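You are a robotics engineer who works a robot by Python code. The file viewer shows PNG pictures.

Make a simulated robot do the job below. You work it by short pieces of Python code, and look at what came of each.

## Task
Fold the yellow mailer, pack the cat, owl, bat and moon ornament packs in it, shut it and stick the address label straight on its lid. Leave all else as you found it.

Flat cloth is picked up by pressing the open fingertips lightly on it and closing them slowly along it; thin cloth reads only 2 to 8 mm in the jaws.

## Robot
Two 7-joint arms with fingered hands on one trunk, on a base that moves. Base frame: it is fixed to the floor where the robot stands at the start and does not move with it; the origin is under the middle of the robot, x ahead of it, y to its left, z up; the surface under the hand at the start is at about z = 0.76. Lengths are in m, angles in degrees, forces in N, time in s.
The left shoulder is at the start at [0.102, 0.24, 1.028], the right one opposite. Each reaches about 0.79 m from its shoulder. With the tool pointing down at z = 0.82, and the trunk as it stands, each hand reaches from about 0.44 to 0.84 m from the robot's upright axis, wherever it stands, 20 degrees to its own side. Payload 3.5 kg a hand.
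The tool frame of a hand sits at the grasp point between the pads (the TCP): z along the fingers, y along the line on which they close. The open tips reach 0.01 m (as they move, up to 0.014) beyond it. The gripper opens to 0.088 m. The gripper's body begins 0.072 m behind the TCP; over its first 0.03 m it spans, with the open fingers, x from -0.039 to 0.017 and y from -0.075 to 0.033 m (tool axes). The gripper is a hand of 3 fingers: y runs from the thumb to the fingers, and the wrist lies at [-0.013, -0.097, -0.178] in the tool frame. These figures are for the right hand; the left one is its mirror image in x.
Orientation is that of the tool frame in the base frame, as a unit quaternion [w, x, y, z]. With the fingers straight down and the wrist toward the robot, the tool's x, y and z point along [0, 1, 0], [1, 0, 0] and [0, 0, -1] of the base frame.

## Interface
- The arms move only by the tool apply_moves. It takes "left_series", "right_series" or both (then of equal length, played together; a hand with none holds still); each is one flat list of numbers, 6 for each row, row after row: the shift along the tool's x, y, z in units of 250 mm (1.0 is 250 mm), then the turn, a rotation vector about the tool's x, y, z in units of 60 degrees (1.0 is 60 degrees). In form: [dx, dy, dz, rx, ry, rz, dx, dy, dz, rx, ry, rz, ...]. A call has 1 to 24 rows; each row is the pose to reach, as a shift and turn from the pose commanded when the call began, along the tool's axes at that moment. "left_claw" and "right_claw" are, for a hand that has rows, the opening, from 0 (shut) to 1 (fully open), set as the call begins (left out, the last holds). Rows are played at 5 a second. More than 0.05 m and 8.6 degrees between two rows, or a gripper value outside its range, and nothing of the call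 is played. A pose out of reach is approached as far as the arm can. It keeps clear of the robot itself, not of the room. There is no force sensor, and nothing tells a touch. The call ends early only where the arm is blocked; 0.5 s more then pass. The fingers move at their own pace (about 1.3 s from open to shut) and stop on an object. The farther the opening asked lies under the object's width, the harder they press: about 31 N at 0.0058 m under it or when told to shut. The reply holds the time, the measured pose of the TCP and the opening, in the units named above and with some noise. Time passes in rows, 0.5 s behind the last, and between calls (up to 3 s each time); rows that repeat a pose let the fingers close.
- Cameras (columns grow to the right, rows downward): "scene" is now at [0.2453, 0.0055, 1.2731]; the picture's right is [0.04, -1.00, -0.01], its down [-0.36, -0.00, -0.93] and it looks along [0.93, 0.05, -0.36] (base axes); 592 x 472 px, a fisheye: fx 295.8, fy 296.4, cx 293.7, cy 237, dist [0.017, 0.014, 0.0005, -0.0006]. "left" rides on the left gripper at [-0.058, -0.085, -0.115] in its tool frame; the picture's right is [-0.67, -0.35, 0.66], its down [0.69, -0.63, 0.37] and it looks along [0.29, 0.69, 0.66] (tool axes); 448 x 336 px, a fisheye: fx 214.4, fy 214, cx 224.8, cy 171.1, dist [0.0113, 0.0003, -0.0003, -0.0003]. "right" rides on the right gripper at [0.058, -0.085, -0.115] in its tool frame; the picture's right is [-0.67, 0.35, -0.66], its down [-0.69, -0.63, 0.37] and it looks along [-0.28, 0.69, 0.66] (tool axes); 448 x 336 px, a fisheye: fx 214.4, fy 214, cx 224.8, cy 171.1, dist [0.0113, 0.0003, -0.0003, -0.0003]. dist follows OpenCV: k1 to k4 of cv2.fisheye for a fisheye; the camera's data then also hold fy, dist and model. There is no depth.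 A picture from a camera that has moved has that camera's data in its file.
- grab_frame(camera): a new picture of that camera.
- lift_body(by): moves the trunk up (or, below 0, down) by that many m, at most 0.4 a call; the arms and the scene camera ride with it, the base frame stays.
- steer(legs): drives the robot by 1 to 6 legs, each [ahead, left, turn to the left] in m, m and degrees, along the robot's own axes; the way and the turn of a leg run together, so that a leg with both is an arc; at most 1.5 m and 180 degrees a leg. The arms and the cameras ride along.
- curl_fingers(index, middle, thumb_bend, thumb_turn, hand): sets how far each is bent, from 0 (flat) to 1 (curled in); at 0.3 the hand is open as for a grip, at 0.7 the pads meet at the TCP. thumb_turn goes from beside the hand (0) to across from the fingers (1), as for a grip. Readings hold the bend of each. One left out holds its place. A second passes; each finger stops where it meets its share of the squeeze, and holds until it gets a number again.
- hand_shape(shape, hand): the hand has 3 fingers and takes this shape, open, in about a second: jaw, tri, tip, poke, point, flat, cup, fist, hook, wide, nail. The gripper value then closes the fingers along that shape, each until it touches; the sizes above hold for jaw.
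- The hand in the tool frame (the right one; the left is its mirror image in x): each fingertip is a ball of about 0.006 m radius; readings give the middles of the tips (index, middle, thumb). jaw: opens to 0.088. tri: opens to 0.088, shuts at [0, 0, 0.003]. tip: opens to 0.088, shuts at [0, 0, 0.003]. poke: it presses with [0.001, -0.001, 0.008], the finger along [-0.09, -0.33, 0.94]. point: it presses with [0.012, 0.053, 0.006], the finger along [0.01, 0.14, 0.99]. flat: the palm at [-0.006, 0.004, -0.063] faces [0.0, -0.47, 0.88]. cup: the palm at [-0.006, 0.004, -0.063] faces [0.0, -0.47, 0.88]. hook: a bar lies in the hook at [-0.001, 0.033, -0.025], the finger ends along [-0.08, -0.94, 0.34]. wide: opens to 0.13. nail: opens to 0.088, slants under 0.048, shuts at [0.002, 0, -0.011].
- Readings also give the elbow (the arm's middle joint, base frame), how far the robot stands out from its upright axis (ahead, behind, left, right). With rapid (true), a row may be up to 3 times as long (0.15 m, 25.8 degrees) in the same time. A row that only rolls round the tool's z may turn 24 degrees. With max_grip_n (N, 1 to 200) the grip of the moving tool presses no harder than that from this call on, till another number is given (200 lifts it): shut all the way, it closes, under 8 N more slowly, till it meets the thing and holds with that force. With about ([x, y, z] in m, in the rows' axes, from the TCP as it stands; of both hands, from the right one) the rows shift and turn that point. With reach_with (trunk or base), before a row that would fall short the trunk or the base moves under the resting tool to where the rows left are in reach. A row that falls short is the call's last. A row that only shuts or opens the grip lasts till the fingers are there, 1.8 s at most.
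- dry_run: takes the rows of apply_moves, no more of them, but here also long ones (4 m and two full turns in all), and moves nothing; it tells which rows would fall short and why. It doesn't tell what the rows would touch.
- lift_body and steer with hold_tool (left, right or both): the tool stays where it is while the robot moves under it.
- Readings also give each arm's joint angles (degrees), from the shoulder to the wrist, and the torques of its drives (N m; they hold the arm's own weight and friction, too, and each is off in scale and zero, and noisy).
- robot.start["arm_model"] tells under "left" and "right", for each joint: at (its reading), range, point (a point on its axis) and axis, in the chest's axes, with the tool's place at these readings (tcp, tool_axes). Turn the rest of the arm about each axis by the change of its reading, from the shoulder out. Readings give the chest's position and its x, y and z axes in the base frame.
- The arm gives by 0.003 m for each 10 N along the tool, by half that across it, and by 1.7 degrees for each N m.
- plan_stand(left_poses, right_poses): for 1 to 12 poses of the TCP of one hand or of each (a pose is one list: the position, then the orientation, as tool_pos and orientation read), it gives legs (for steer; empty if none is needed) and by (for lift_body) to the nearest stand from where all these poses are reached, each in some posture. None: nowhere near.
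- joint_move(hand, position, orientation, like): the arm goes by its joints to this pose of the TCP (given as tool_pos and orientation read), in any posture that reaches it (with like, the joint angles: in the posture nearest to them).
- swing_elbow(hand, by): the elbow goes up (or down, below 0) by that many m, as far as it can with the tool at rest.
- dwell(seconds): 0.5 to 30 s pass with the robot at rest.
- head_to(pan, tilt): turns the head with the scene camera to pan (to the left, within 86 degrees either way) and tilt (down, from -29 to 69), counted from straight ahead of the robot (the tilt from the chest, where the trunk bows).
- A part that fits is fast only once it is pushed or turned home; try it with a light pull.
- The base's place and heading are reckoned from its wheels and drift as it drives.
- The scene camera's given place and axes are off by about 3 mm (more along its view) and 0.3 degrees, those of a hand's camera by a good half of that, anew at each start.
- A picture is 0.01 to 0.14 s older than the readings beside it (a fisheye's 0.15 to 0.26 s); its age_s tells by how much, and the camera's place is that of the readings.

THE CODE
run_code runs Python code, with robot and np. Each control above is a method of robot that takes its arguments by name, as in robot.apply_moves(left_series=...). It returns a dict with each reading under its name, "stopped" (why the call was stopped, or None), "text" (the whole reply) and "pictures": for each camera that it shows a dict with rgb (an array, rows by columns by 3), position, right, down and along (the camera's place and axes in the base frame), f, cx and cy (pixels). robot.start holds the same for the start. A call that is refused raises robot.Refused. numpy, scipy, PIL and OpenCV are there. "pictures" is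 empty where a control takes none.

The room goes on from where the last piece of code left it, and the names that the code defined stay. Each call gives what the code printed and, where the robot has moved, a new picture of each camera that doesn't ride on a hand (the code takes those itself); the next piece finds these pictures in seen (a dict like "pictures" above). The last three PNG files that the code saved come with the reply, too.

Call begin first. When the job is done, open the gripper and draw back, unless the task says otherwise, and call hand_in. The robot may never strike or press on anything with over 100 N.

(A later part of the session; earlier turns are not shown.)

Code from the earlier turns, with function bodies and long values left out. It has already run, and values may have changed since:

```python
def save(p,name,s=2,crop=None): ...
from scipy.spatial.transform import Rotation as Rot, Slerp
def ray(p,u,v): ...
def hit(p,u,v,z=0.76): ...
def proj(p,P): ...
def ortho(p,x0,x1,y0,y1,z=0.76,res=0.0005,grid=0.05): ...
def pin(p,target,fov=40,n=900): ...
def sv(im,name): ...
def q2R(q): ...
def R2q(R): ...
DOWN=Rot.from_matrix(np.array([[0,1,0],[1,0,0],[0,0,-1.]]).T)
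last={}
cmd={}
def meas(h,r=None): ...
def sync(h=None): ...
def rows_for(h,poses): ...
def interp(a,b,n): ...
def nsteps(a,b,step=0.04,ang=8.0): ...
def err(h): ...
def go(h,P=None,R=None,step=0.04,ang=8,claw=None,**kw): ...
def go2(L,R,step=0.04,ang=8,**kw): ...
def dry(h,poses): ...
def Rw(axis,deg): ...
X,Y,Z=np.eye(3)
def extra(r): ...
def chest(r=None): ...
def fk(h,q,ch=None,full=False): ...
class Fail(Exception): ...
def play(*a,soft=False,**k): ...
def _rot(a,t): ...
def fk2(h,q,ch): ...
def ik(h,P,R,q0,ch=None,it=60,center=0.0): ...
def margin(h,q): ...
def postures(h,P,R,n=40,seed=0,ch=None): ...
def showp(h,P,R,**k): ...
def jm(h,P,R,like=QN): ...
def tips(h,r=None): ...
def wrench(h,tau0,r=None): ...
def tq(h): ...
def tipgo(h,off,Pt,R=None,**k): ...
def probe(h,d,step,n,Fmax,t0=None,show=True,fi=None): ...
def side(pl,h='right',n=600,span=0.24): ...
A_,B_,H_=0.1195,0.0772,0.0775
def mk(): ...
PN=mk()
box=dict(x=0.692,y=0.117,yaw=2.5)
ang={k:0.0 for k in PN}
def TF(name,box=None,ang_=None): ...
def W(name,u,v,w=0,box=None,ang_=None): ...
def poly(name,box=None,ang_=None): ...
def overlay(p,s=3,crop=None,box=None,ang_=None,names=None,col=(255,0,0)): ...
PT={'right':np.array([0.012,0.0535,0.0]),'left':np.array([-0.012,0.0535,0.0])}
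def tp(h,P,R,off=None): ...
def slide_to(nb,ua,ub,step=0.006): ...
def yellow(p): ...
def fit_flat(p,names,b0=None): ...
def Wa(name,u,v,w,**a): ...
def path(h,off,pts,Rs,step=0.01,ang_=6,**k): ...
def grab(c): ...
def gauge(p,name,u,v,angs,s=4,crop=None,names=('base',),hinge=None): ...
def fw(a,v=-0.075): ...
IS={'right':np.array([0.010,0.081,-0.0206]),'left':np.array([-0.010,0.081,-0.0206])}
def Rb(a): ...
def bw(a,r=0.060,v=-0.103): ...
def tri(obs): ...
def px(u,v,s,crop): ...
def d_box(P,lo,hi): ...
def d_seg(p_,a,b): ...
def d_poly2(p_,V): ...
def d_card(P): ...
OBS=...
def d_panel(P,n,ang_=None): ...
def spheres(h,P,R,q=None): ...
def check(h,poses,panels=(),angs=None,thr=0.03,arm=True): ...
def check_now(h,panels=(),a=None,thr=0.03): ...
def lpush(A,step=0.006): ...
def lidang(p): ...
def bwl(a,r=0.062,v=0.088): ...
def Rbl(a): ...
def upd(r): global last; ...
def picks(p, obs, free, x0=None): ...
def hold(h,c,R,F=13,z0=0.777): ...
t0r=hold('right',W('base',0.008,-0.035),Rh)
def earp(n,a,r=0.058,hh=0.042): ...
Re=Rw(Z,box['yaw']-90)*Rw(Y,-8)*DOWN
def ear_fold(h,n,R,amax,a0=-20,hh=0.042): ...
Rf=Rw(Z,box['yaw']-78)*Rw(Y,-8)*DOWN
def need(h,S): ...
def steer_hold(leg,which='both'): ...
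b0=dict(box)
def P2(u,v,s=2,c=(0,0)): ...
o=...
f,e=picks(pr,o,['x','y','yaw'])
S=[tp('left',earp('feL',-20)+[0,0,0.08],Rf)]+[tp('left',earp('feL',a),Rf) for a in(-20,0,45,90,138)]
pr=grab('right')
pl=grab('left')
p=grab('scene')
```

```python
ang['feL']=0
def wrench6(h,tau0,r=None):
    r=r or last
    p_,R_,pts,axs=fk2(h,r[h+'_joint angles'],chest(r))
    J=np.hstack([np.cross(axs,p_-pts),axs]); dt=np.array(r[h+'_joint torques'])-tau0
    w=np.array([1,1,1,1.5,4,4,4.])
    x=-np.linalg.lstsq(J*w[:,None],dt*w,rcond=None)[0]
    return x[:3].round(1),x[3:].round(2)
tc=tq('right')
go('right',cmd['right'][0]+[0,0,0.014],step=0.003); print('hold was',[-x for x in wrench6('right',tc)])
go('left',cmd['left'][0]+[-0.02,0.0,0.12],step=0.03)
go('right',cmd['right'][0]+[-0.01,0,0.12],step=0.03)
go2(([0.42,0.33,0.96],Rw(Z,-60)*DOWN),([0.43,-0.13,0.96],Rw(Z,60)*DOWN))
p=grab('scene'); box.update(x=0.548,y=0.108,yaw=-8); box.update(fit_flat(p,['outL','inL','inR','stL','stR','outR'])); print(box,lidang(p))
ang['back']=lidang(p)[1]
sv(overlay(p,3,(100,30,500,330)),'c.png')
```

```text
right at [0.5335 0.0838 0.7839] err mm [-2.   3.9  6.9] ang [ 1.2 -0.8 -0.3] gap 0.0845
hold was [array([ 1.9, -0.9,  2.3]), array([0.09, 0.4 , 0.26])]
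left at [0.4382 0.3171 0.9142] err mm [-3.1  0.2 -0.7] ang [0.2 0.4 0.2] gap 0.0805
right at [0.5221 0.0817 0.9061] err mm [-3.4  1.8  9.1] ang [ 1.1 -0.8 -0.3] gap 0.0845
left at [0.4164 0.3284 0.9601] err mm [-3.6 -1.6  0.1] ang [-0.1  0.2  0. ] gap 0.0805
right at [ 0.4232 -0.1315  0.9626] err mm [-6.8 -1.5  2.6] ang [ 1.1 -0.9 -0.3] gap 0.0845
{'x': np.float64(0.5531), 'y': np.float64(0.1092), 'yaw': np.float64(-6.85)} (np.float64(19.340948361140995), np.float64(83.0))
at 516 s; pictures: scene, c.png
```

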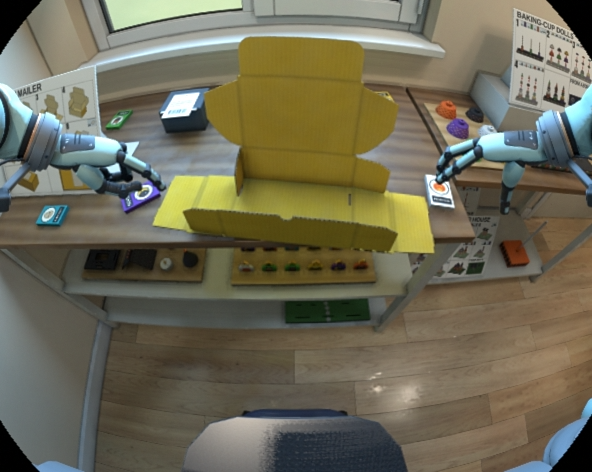

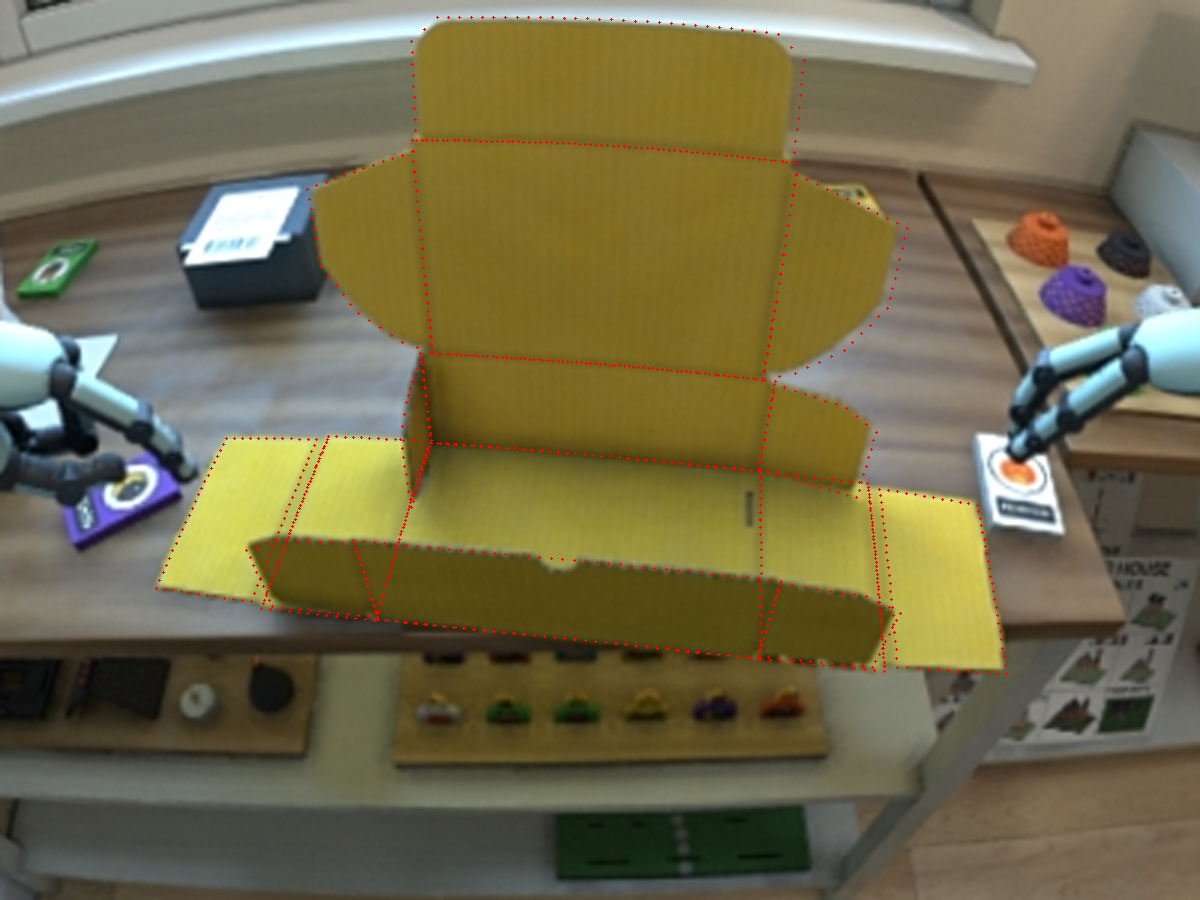

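```python
def resync(h=None,n=3):
    for k in ([h] if h else ['left','right']):
        Ps=[];Rs=[]
        for i in range(n):
            upd(robot.dwell(seconds=0.5)); P,R=meas(k); Ps.append(P); Rs.append(R.as_quat())
        cmd[k]=(np.mean(Ps,0),Rot.from_quat(Rs).mean())
resync(n=2)
def hold(h,c,R,F=14,z0=0.777):
    go(h,[c[0],c[1],z0],R,step=0.025,verbose=False); t=tq(h)
    probe(h,-Z,0.002,10,F,t,show=False); f,m=wrench6(h,t); print('hold',f,'tool moment',R.inv().apply(m).round(2),cmd[h][0].round(4),tips(h).round(3).tolist()); return t
upd(robot.hand_shape(shape='jaw',hand='left')); upd(robot.hand_shape(shape='point',hand='right'))
Rh=Rw(Z,box['yaw']-70)*Rw(Y,1)*DOWN; c=W('base',0.005,0.012)
S=[(np.array([c[0],c[1],0.90]),Rh),(np.array([c[0],c[1],0.77]),Rh)]
need('left',S); check('left',S,list(PN))
go('left',*S[0],claw=1)
t0l=hold('left',c,Rh); check_now('left',list(PN))
Re=Rw(Z,box['yaw']+88)*Rw(Y,-8)*DOWN
S=[tp('right',earp('beR',-10)+[0.01,-0.03,0.08],Re)]+[tp('right',earp('beR',a),Re) for a in(-10,15,45,90,138)]
check('right',S,list(PN),[dict(beR=max(a,15)) for a in(-20,-20,0,45,90,135)]); need('right',S)
```

```text
left hand would fall short: row 1, 2 (row 1: joint 2 at its end (1 is at the shoulder); short by 0.126 m and 8.0 degrees; another posture of the arm reaches the last pose; with reach_with the robot looks for a place from which the rows are in reach)
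left fingertips at the last pose, as now bent (base frame): [[0.567, 0.073, 0.767], [0.58, 0.076, 0.766], [0.549, 0.171, 0.77]]
Traceback (most recent call last):
  File "code76", line 14, in <module>
    need('left',S); check('left',S,list(PN))
    ~~~~^^^^^^^^^^
  File "code73", line 3, in need
    if not t.startswith('every row'): print(t); raise Fail('dry')
                                                ^^^^^^^^^^^^^^^^^
Fail: dry
at 521 s; pictures: scene
```

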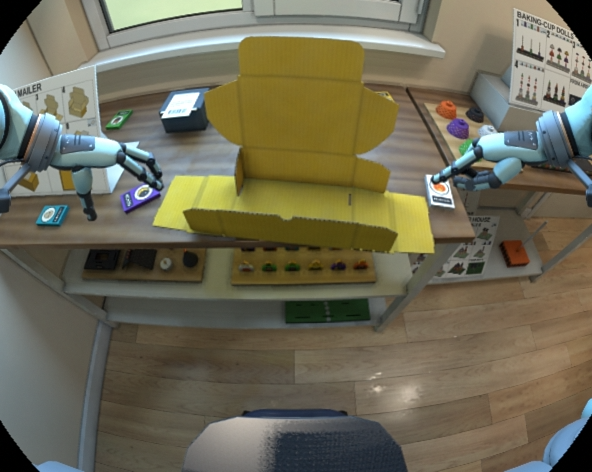

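```python
print(last['left_joint angles'],last['left_elbow'])
r=upd(robot.swing_elbow(hand='left',by=-0.15)); print(extra(r),r['left_joint angles'],r['left_elbow']); err('left')
S=[(np.array([c[0],c[1],0.90]),Rh),(np.array([c[0],c[1],0.77]),Rh)]
print(dry('left',S)['text'])
```

```text
[-21.9, 122.7, 47.9, 117.8, 145.7, -53.6, -9.8] [0.1461, 0.593, 1.1709]
{'left hand out of reach, approached as far as the arm can': 'row 1'} [-62.2, 120.0, 90.7, 116.8, 137.0, -61.3, -1.4] [0.1541, 0.6097, 1.1396]
left at [0.4157 0.3297 0.961 ] err mm [-0.6  1.2  0.7] ang [ 0. -0. -0.] gap 0.0826
left hand would fall short: row 1, 2 (row 1: joint 2 at its end (1 is at the shoulder); short by 0.126 m and 8.0 degrees; another posture of the arm reaches the last pose; with reach_with the robot looks for a place from which the rows are in reach)
left fingertips at the last pose, as now bent (base frame): [[0.567, 0.073, 0.767], [0.58, 0.076, 0.766], [0.549, 0.171, 0.77]]
at 522 s; pictures: scene
```

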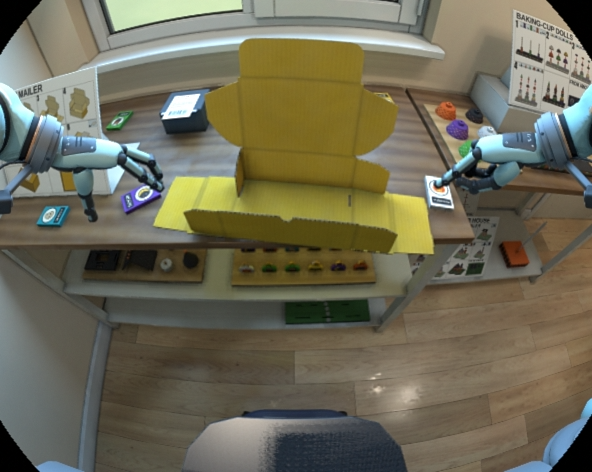

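```python
def sim_jm(h,P,R,like):
    q0=np.array(last[h+'_joint angles']); q1,e,_=ik(h,np.array(P,float),R,like,center=0.0); print('target',q1.round(),round(e,4))
    worst=(9,)
    for t in np.linspace(0,1,15):
        p_,R_,pts,_=fk2(h,q0+(q1-q0)*t,chest()); R_=Rot.from_matrix(R_)
        sp=spheres(h,p_,R_,pts)+[('tipF',p_+R_.apply([0,0.05,0]),0.015),('tipT',p_+R_.apply([0,-0.05,0]),0.01)]
        for n,c,r in sp:
            for k,f in OBS.items(): worst=min(worst,(f(c)-r,n,k,round(t,2)))
            for k in PN: worst=min(worst,(d_panel(c,k)-r,n,k,round(t,2)))
    print('worst',worst); return q1
Pj=[0.41,0.30,0.98];Rj=Rw(Z,-60)*DOWN
q1=sim_jm('left',Pj,Rj,[80,80,-55,110,140,-70,0])
```

```text
target [ 90.  94. -52. 126. 132. -71.  16.] 0.0
worst (np.float64(0.12805328787329118), 'tipF', 'feL', np.float64(0.0))
at 522 s; pictures: none, as the robot has not moved
```

```python
jm('left',Pj,Rj,q1)
S=[(np.array([c[0],c[1],0.90]),Rh),(np.array([c[0],c[1],0.77]),Rh)]
need('left',S); check('left',S,list(PN))
go('left',*S[0],claw=1)
t0l=hold('left',c,Rh); check_now('left',list(PN))
Re=Rw(Z,box['yaw']+88)*Rw(Y,-8)*DOWN
S=[tp('right',earp('beR',-10)+[0.01,-0.03,0.08],Re)]+[tp('right',earp('beR',a),Re) for a in(-10,15,45,90,138)]
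check('right',S,list(PN),[dict(beR=max(a,15)) for a in(-20,-20,0,45,90,135)]); need('right',S)
pl=grab('left'); sv(overlay(pl,2),'a.png')
```

```text
left at [0.4095 0.3007 0.9788] err mm [-0.5  0.7 -1.2] ang [-0.1  0.2  0.3] gap 0.0826
[87.8, 93.8, -48.1, 126.1, 132.6, -72.1, 17.4] [0.1955, 0.612, 1.1096]
0 [ 93.  41. -54.  79. 118. -83.   2.]  []
1 [ 78.  35. -53.  76. 104. -74.  -8.]  []
left at [0.5607 0.1184 0.9009] err mm [ 1.2 -2.1  0.9] ang [0.4 0.2 0.1] gap 0.0826
hold [-2.1  2.9 14. ] tool moment [-0.88  0.29 -0.14] [0.5595 0.1205 0.767 ] [[0.566, 0.07, 0.771], [0.579, 0.073, 0.77], [0.547, 0.168, 0.771]]
left [82.7, 38.6, -61.2, 78.1, 108.0, -66.1, -9.5] []
0 [  86.   39.   -9.   29.  119. -121.  -39.]  []
1 [  75.   34.   -6.   39.  112. -112.  -42.]  []
2 [  67.   37.   -6.   54.  116. -114.  -33.]  []
3 [  61.   39.   -9.   67.  119. -111.  -27.]  []
4 [  60.   39.  -13.   77.  117. -105.  -22.]  []
5 [  64.   34.  -17.   71.  112. -102.  -23.]  [(13, 'flange', 'dfR'), (16, 'link7', 'dfR'), (22, 'palm3', 'dfR'), (23, 'palm2', 'dfR')]
at 534 s; pictures: scene, a.png
```

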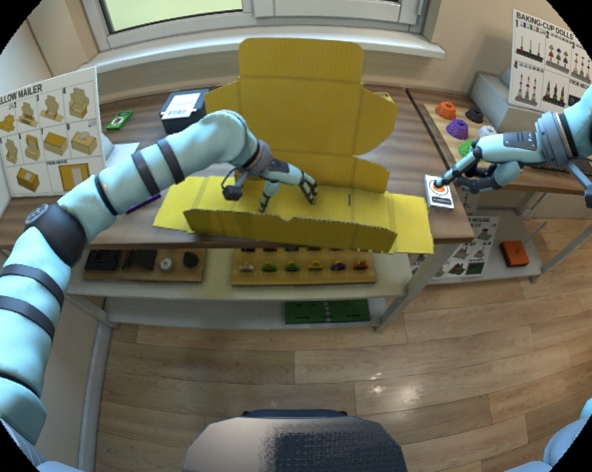

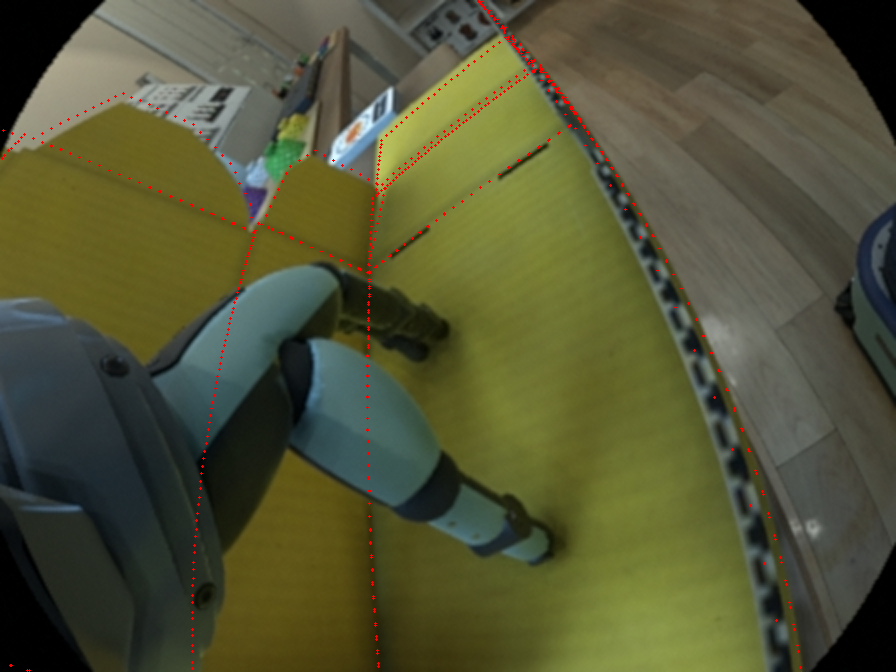

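```python
def balance(h,t,F=16):
    for i in range(7):
        f,m=wrench6(h,t); mt=cmd[h][1].inv().apply(m); fz=wrench(h,t)[2]
        print('  F',f,round(fz,1),'Mx',round(mt[0],2))
        if abs(mt[0])<0.25 and f[2]>F-3: break
        dp=np.clip(mt[0]*1.6,-1.2,1.2) if abs(mt[0])>=0.2 else 0
        dz=-np.clip((F-f[2])*0.0003,-0.002,0.002)
        go(h,cmd[h][0]+[0,0,dz],cmd[h][1]*Rw(X,dp),verbose=False)
balance('left',t0l,17)
go('right',*S[0]); check_now('right',list(PN))
ear_fold('right','beR',Re,136,a0=-10)
ang['beR']=130
pl=grab('left'); sv(overlay(pl,2),'a.png')
path('right',PT['right'],[earp('beR',a) for a in(120,105,90,75,60)],Re,step=0.016)
ang['beR']=93
pl=grab('left'); sv(overlay(pl,2),'b.png')
p=grab('scene'); sv(overlay(p,4,(140,90,480,290)),'c.png')
```

```text
F [-2.1  2.9 14. ] 14.9 Mx -0.88
  F [-2.6  4.  13.4] 14.4 Mx -1.01
  F [-1.1  2.7 13.4] 14.2 Mx -0.75
  F [ 1.6  0.1 15.3] 15.2 Mx 0.03
right at [ 0.646  -0.1554  0.87  ] err mm [ 0.7  3.8 -3.3] ang [0.1 0.  0. ] gap 0.0002
right [84.2, 41.2, -14.3, 33.5, 124.2, -118.2, -37.6] []
40 [-0.9 -0.8  0.9]
95 [1.4 0.7 0.8]
136 [-1.9 -1.6  1.8]
right at [ 0.5758 -0.0985  0.8003] err mm [ 1.2  3.3 -0.8] ang [0.1 0.  0. ] gap 0.0001
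at 549 s; pictures: scene, a.png, b.png, c.png
```

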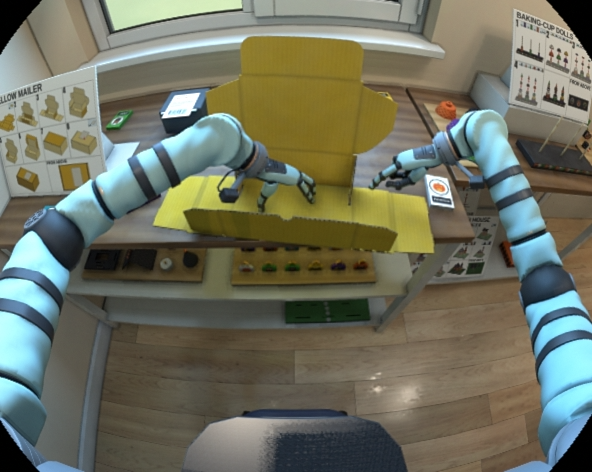

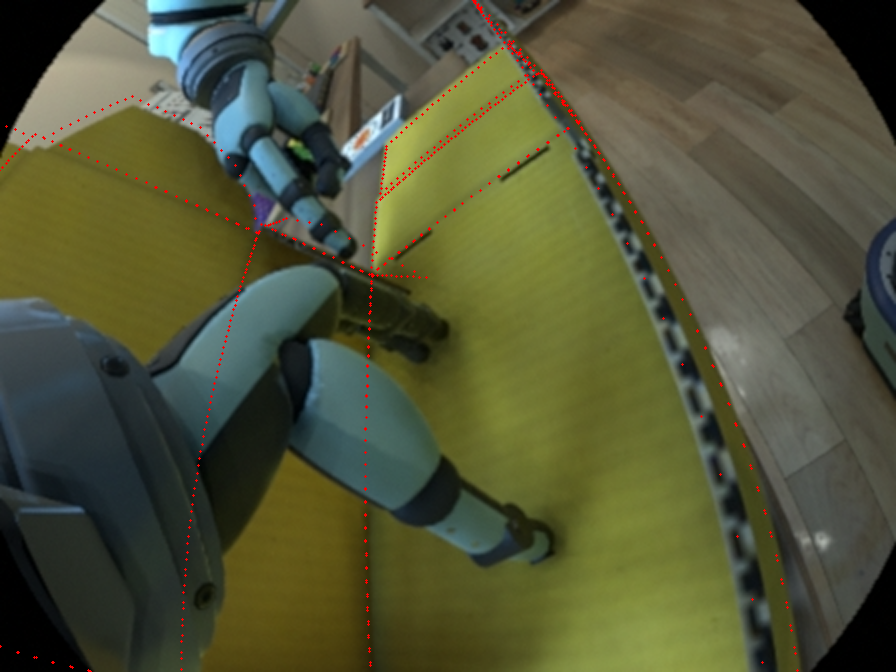

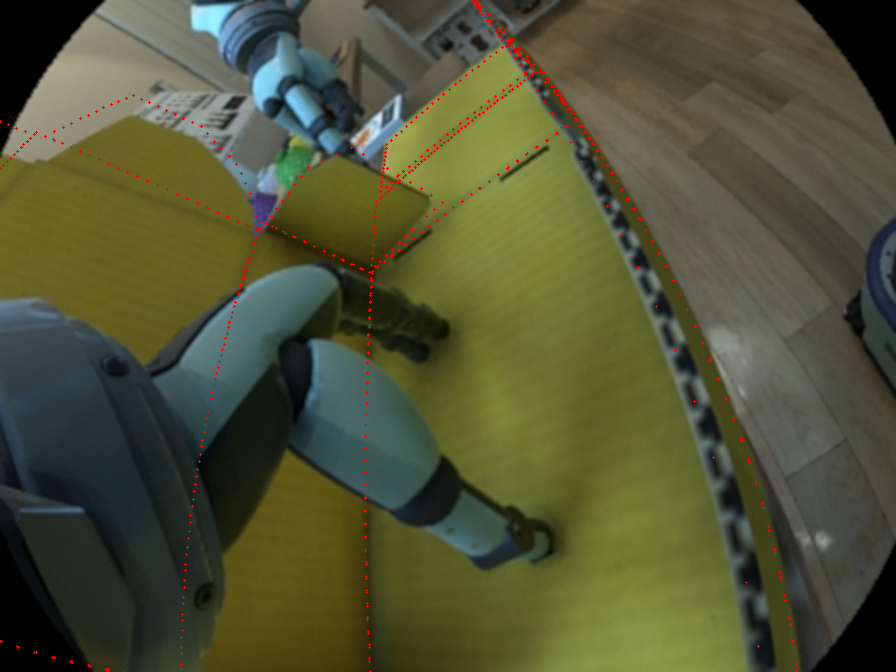

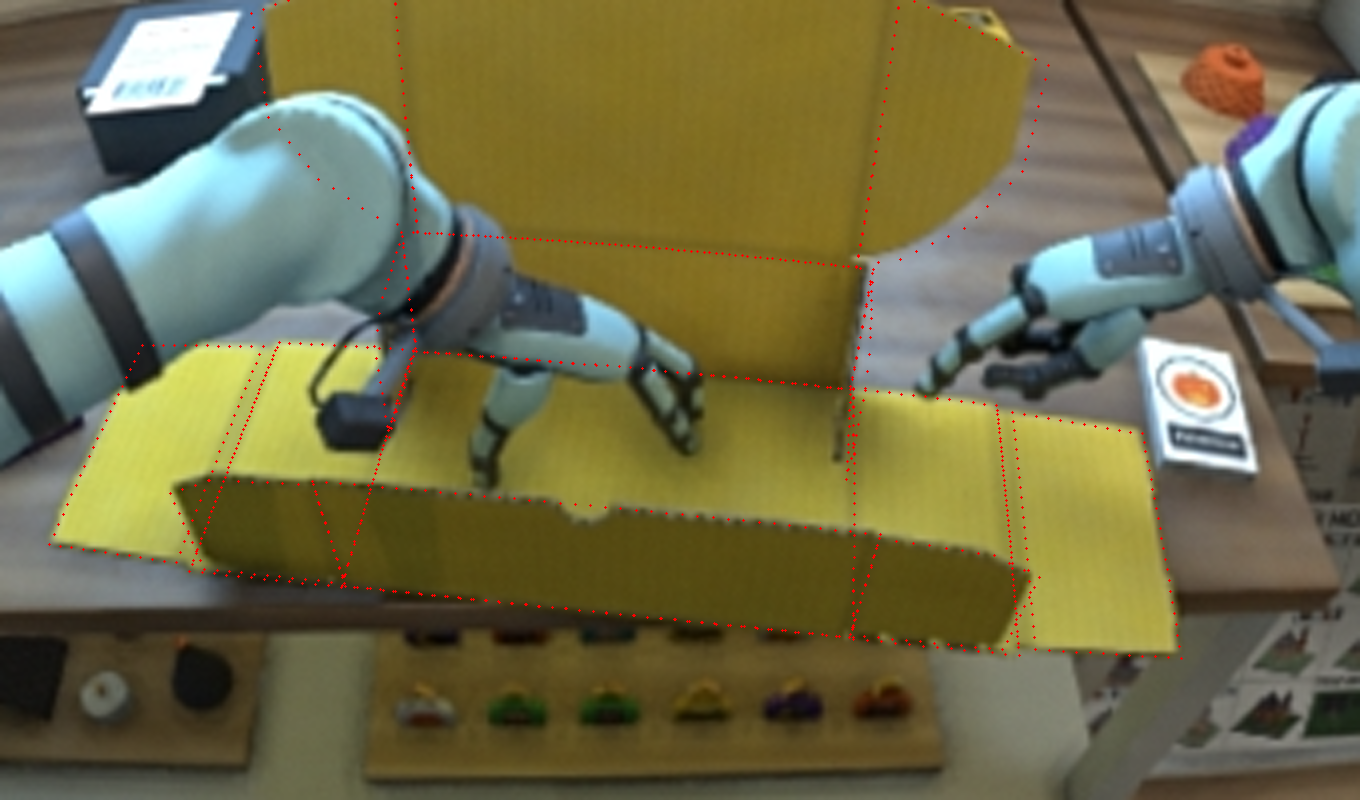

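```python
ang['beR']=97; ang['back']=80
Rf=Rw(Z,box['yaw']+78)*Rw(Y,-8)*DOWN
S=[tp('right',earp('feR',-20)+[0,0,0.08],Rf)]+[tp('right',earp('feR',a),Rf) for a in(-20,0,45,90,136)]
go('right',cmd['right'][0]+[-0.01,-0.01,0.08],step=0.03)
need('right',S); check('right',S,list(PN),[dict(feR=max(a,0)) for a in(-20,-20,0,45,90,135)])
go('right',*S[0])
path('right',PT['right'],[earp('feR',-20,hh=0.036)],Rf,step=0.02); t0r=tq('right')
path('right',PT['right'],[earp('feR',a,hh=0.036) for a in range(-10,46,9)],Rf,step=0.01); print(wrench('right',t0r).round(1),wrench6('left',t0l))
ang['feR']=42
pl=grab('left'); sv(overlay(pl,2),'b.png')
p=grab('scene'); sv(overlay(p,4,(140,90,480,290)),'c.png')
```

```text
right at [ 0.563  -0.1065  0.8786] err mm [-1.6  5.3 -2.5] ang [-0.1  0.   0. ] gap 0.0804
0 [ 40.  64.  -5. 121. 122. -90.   3.]  []
1 [ 31.  57.  -8. 118. 112. -85.  -7.]  []
2 [ 34.  58. -10. 114. 114. -85. -10.]  []
3 [ 42.  55. -15. 104. 114. -86. -13.]  []
4 [ 49.  50. -20.  99. 110. -85. -11.]  []
5 [ 52.  47. -25. 102. 104. -83.  -5.]  []
right at [ 0.4249 -0.0999  0.8751] err mm [ 0.7  1.  -1.1] ang [ 0.3 -0.2 -0.1] gap 0.0804
right at [ 0.4233 -0.098   0.789 ] err mm [-0.8  2.9 -1.2] ang [ 0.3 -0.1  0. ] gap 0.0804
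right at [ 0.4886 -0.1014  0.7869] err mm [ 2.5  2.2 -2.2] ang [ 0.4 -0.   0.2] gap 0.0
[-4.3 -2.2 -1. ] (array([ 1.3,  2.4, 16.6]), array([ 0.64,  0.33, -0.07]))
at 559 s; pictures: scene, b.png, c.png
```

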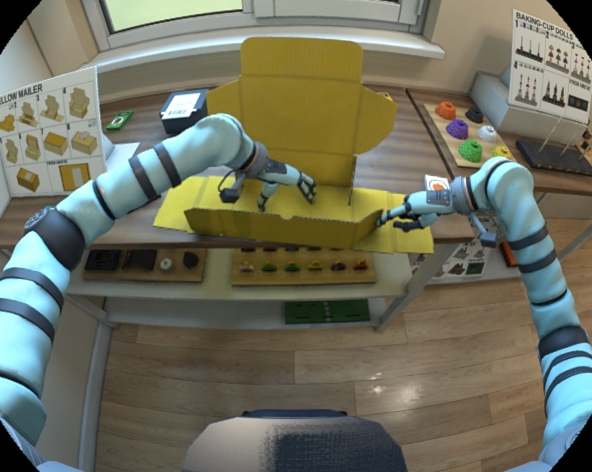

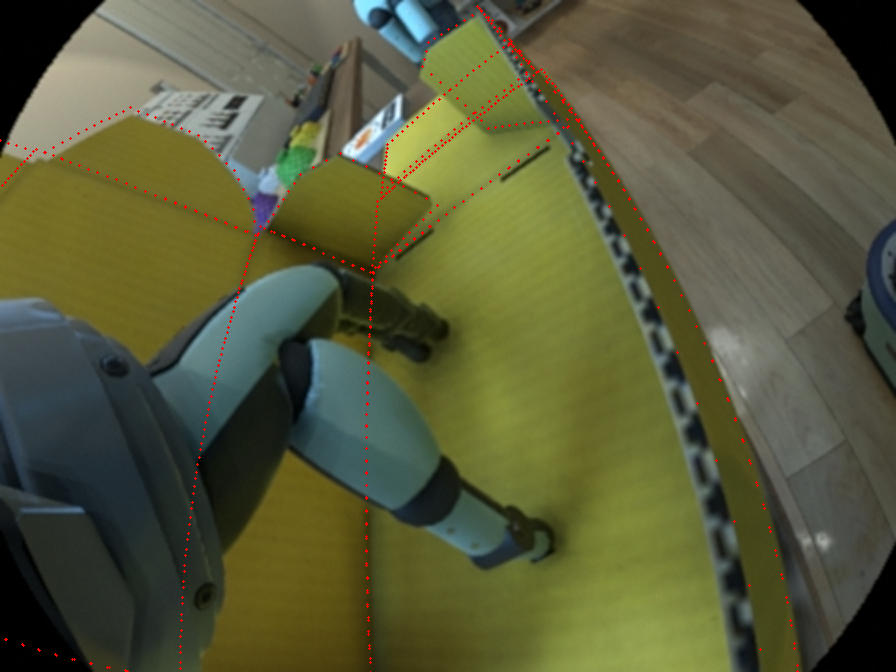

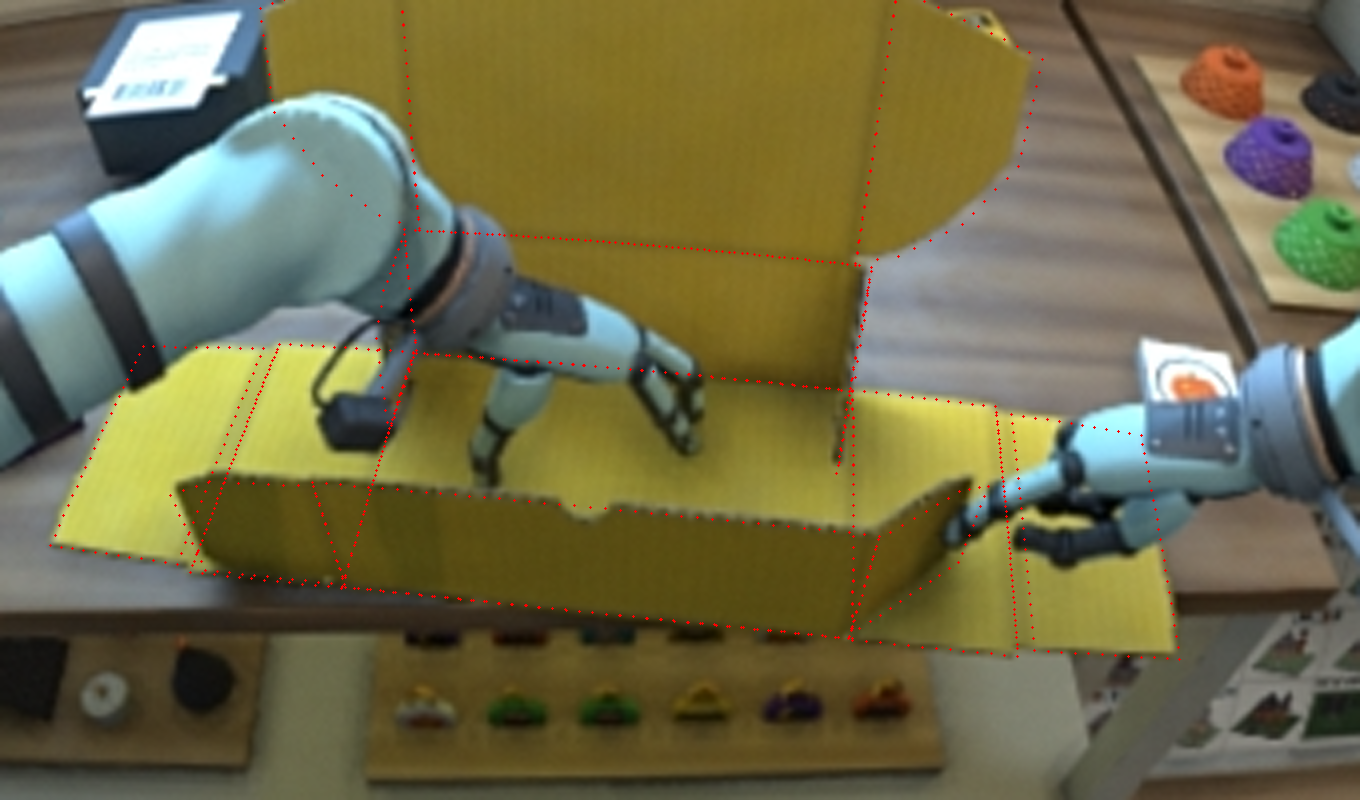

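```python
for A in (range(53,96,9),np.linspace(103,134,5)):
    path('right',PT['right'],[earp('feR',a,hh=0.036) for a in A],Rf,step=0.01); print(wrench('right',t0r).round(1))
path('right',PT['right'],[earp('feR',a,hh=0.036) for a in(120,105,90,75,60)],Rf,step=0.016)
ang['feR']=95
pl=grab('left'); sv(overlay(pl,2),'b.png')
p=grab('scene'); sv(overlay(p,4,(140,90,480,290)),'c.png')
pr=grab('right'); sv(overlay(pr,2),'a.png')
```

```text
right at [ 0.5147 -0.0661  0.7885] err mm [ 1.1  2.2 -0.2] ang [ 0.3  0.  -0.1] gap 0.0803
[-5.8 -5.1 -1.7]
right at [ 0.5087 -0.0214  0.7894] err mm [0.5 2.4 0.5] ang [0.3 0.  0. ] gap 0.0803
[-6.8 -7.6 -0.6]
right at [ 0.4988 -0.0907  0.7887] err mm [-0.2  3.  -0.2] ang [ 0.4 -0.3  0. ] gap 0.0803
at 568 s; pictures: scene, b.png, c.png, a.png
```

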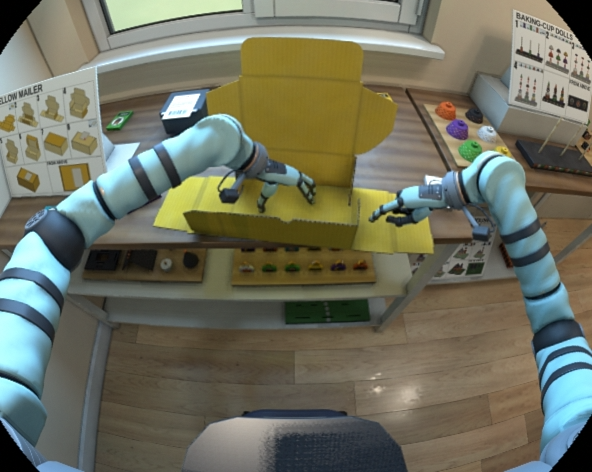

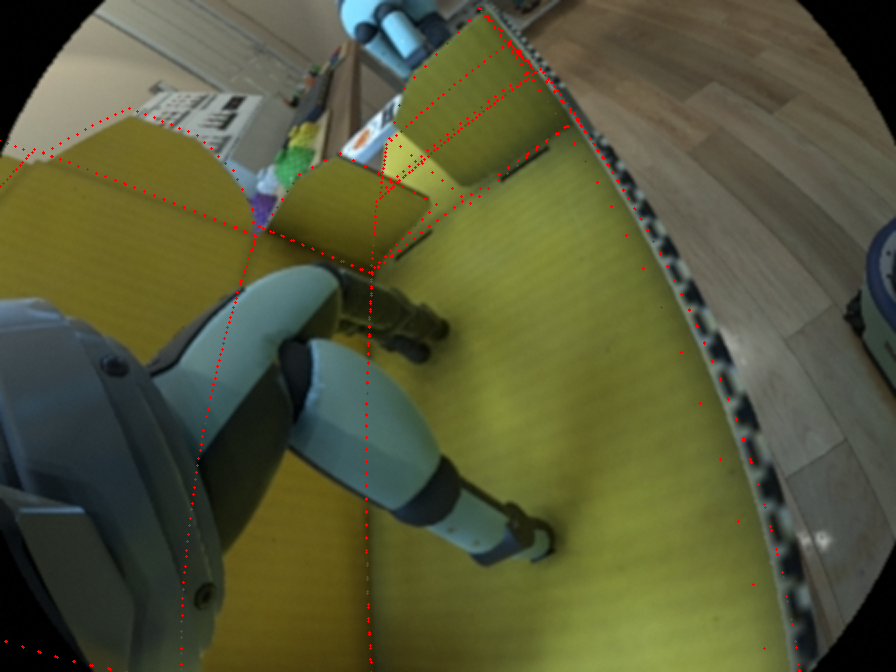

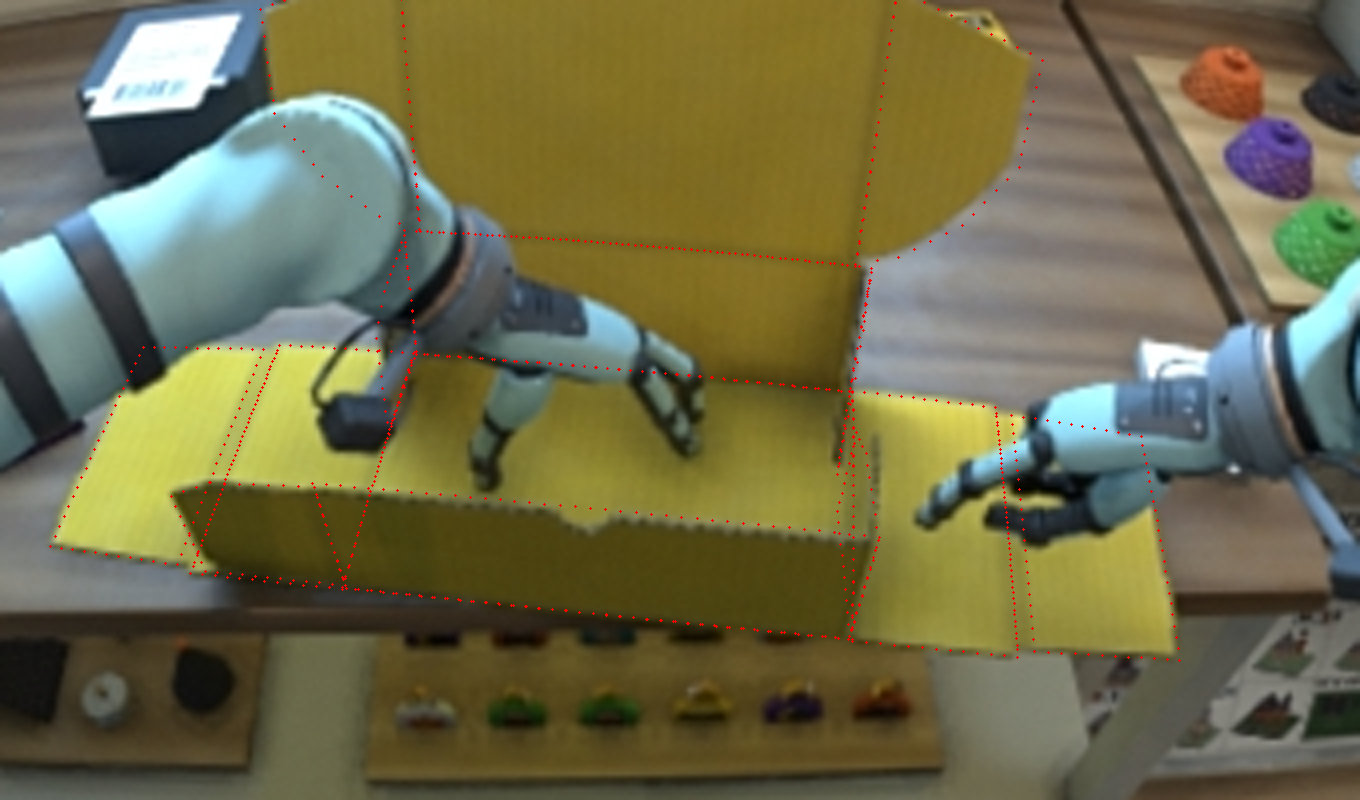

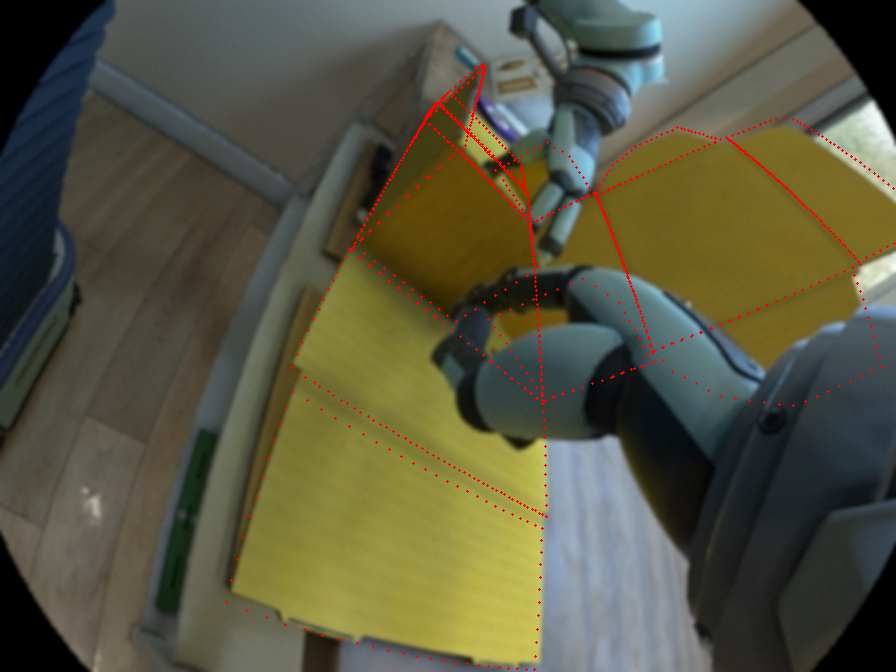

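```python
t0r=tq('right')
path('right',PT['right'],[earp('feR',a,hh=0.036) for a in(75,90,105,118,128,136,142,145,145)],Rf,step=0.016); print(wrench('right',t0r).round(1))
ang['feR']=133; pl=grab('left'); sv(overlay(pl,2),'a.png')
path('right',PT['right'],[earp('feR',a,hh=0.036) for a in(135,120,105,90,75,60)],Rf,step=0.016)
ang['feR']=95
pl=grab('left'); sv(overlay(pl,3,(130,0,330,150)),'b.png')
p=grab('scene'); sv(overlay(p,6,(280,130,460,270)),'c.png')
```

```text
right at [ 0.5018 -0.0108  0.789 ] err mm [ 0.   3.8 -0.1] ang [ 0.2 -0.1 -0.1] gap 0.0002
[-1.3 -5.9  1.3]
right at [ 0.5008 -0.0916  0.7878] err mm [ 1.8  2.1 -1.1] ang [ 0.3 -0.1  0.2] gap 0.0806
at 575 s; pictures: scene, a.png, b.png, c.png
```

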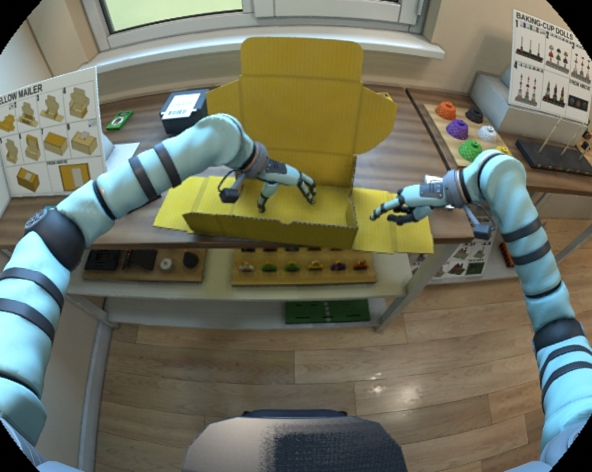

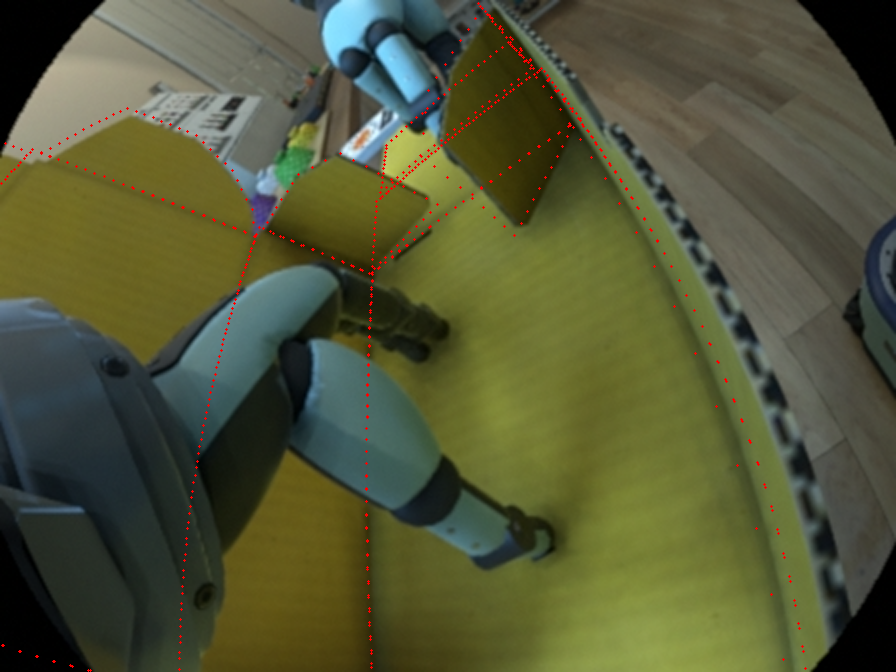

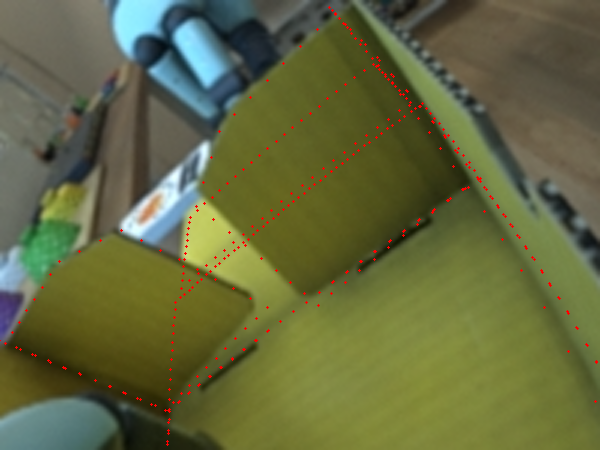

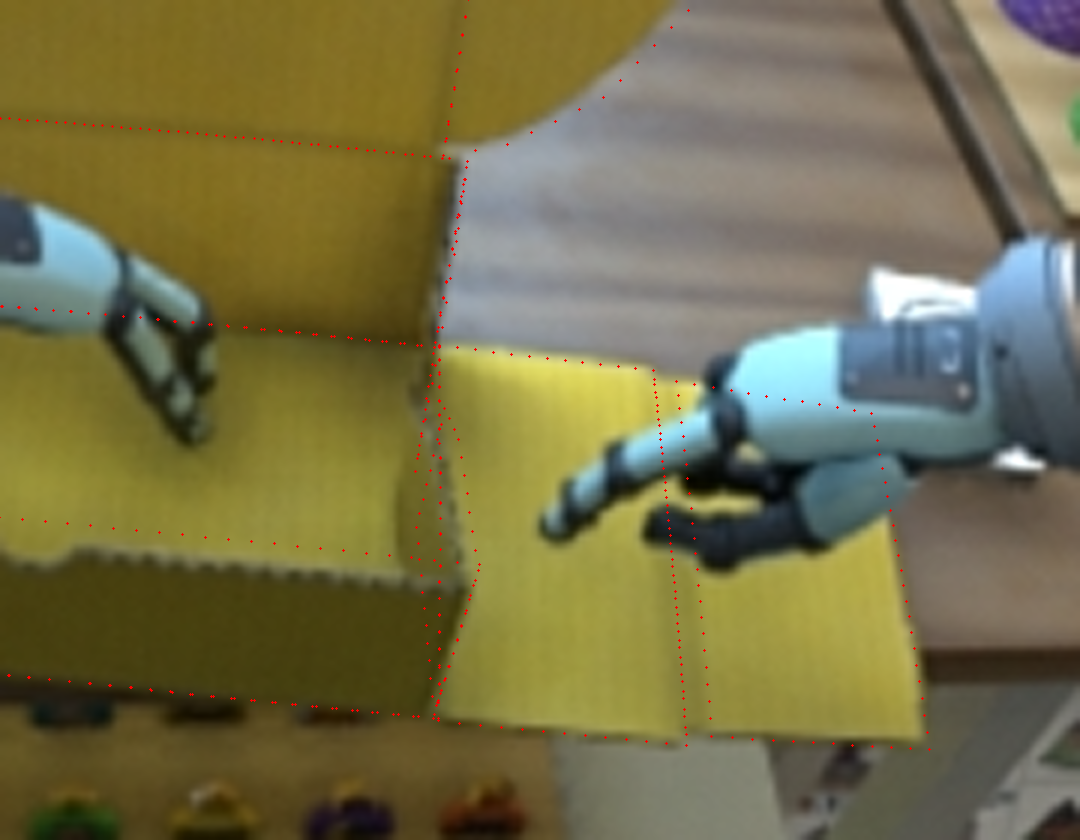

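```python
ang['front']=86; ang['feR']=98
go('right',cmd['right'][0]+[-0.02,-0.02,0.06],step=0.03)
upd(robot.curl_fingers(index=0,hand='right'))
def sp(n,a,u=-0.066,r=0.064,w=-0.0085):
    s=1 if n=='L' else -1
    return Wa('out'+n,u,s*(A_+r),w,**{'out'+n:a})
def Rs(a,n='R'):
    s=1 if n=='L' else -1
    return Rw(Z,box['yaw']-s*np.interp(a,[0,30,90],[15,20,38]))*Rw(Y,np.interp(a,[0,40,90],[-25,-22,-8]))*DOWN
pre=sp('R',0,u=-0.10,w=-0.013)
S=[tp('right',pre+[0,0,0.06],Rs(0),IS['right']),tp('right',pre,Rs(0),IS['right'])]+[tp('right',sp('R',a),Rs(a),IS['right']) for a in(0,30,60,90)]
check('right',S,list(PN),[{},{}]+[dict(outR=a) for a in(0,30,60,90)]); need('right',S)
print(sp('R',0))
```

```text
right at [ 0.4797 -0.1098  0.8483] err mm [ 0.7  3.9 -0.6] ang [ 0.2 -0.1  0. ] gap 0.0806
0 [ -5.  16. -13. 144.  17. -73.  35.] UNREACH 0.032 []
1 [ -9.  19. -16. 138.   7. -56.  35.]  []
2 [ -2.  20. -14. 134.  11. -60.  37.]  []
3 [  3.  26. -11. 140.  26. -71.  38.]  []
4 [ 13.  34.  -9. 142.  49. -87.  42.]  []
5 [ 28.  43. -13. 139.  69. -99.  51.]  []
right hand would fall short: row 1, 2 (row 1: joint 4 at its end (1 is at the shoulder); short by 0.038 m and 16.0 degrees; another posture of the arm reaches the last pose; with reach_with the robot looks for a place from which the rows are in reach)
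right fingertips at the last pose, as now bent (base frame): [[0.473, -0.009, 0.823], [0.405, -0.069, 0.839], [0.424, -0.031, 0.819]]
Traceback (most recent call last):
  File "code84", line 12, in <module>
    check('right',S,list(PN),[{},{}]+[dict(outR=a) for a in(0,30,60,90)]); need('right',S)
                                                                           ~~~~^^^^^^^^^^^
  File "code73", line 3, in need
    if not t.startswith('every row'): print(t); raise Fail('dry')
                                                ^^^^^^^^^^^^^^^^^
Fail: dry
at 581 s; pictures: scene
```

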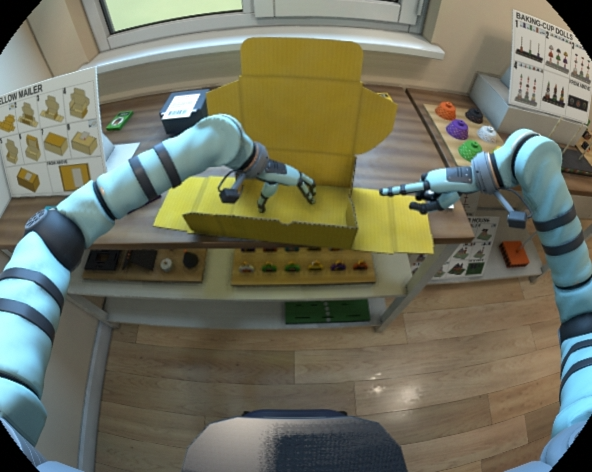

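```python
def Rs(a,n='R'):
    s=1 if n=='L' else -1
    return Rw(Z,box['yaw']-s*np.interp(a,[0,30,90],[48,50,60]))*Rw(Y,np.interp(a,[0,40,90],[-25,-22,-10]))*DOWN
pre=sp('R',0,u=-0.098,r=0.075,w=-0.014)
S=[tp('right',pre+[0,0,0.08],Rs(0),IS['right']),tp('right',pre,Rs(0),IS['right'])]+[tp('right',sp('R',a),Rs(a),IS['right']) for a in(0,30,60,90)]
check('right',S,list(PN),[{},{}]+[dict(outR=a) for a in(0,30,60,90)]); need('right',S)
go('right',*S[0]); go('right',*S[1],step=0.025); print(last['right_fingertips'])
path('right',IS['right'],[sp('R',0,u=-0.064,w=-0.013)],Rs(0),step=0.01); t0r=tq('right')
print(tips('right').round(4))
pr=grab('right'); sv(overlay(pr,3),'a.png')
```

```text
0 [  2.  35.  11. 135.  83. -69.  -3.]  []
1 [ -2.  28.   6. 124.  80. -61. -22.]  []
2 [  5.  29.   4. 121.  78. -61. -18.]  [(19, 'palm3', 'inR')]
3 [  8.  36.   4. 125.  80. -66.  -8.]  [(22, 'palm3', 'inR')]
4 [ 16.  45.  -0. 126.  85. -73.   4.]  []
5 [ 29.  52.  -9. 126.  90. -80.  14.]  []
right at [ 0.3906 -0.1182  0.7741] err mm [ 0.1  4.1 -0.2] ang [ 0.  -0.2  0.1] gap 0.0391
right at [ 0.3919 -0.1185  0.6916] err mm [ 1.4  3.8 -2.7] ang [ 0.2  0.  -0.2] gap 0.0391
[[0.0085, 0.0793, -0.0191], [-0.0081, -0.0058, -0.0479], [0.0148, 0.0262, -0.0228]]
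right at [ 0.4274 -0.1109  0.6927] err mm [ 1.9  4.6 -2.6] ang [-0.1  0.  -0.2] gap 0.0391
[[ 0.47   -0.0625  0.7434]
 [ 0.4135 -0.1337  0.7337]
 [ 0.4284 -0.0904  0.7244]]
at 587 s; pictures: scene, a.png
```

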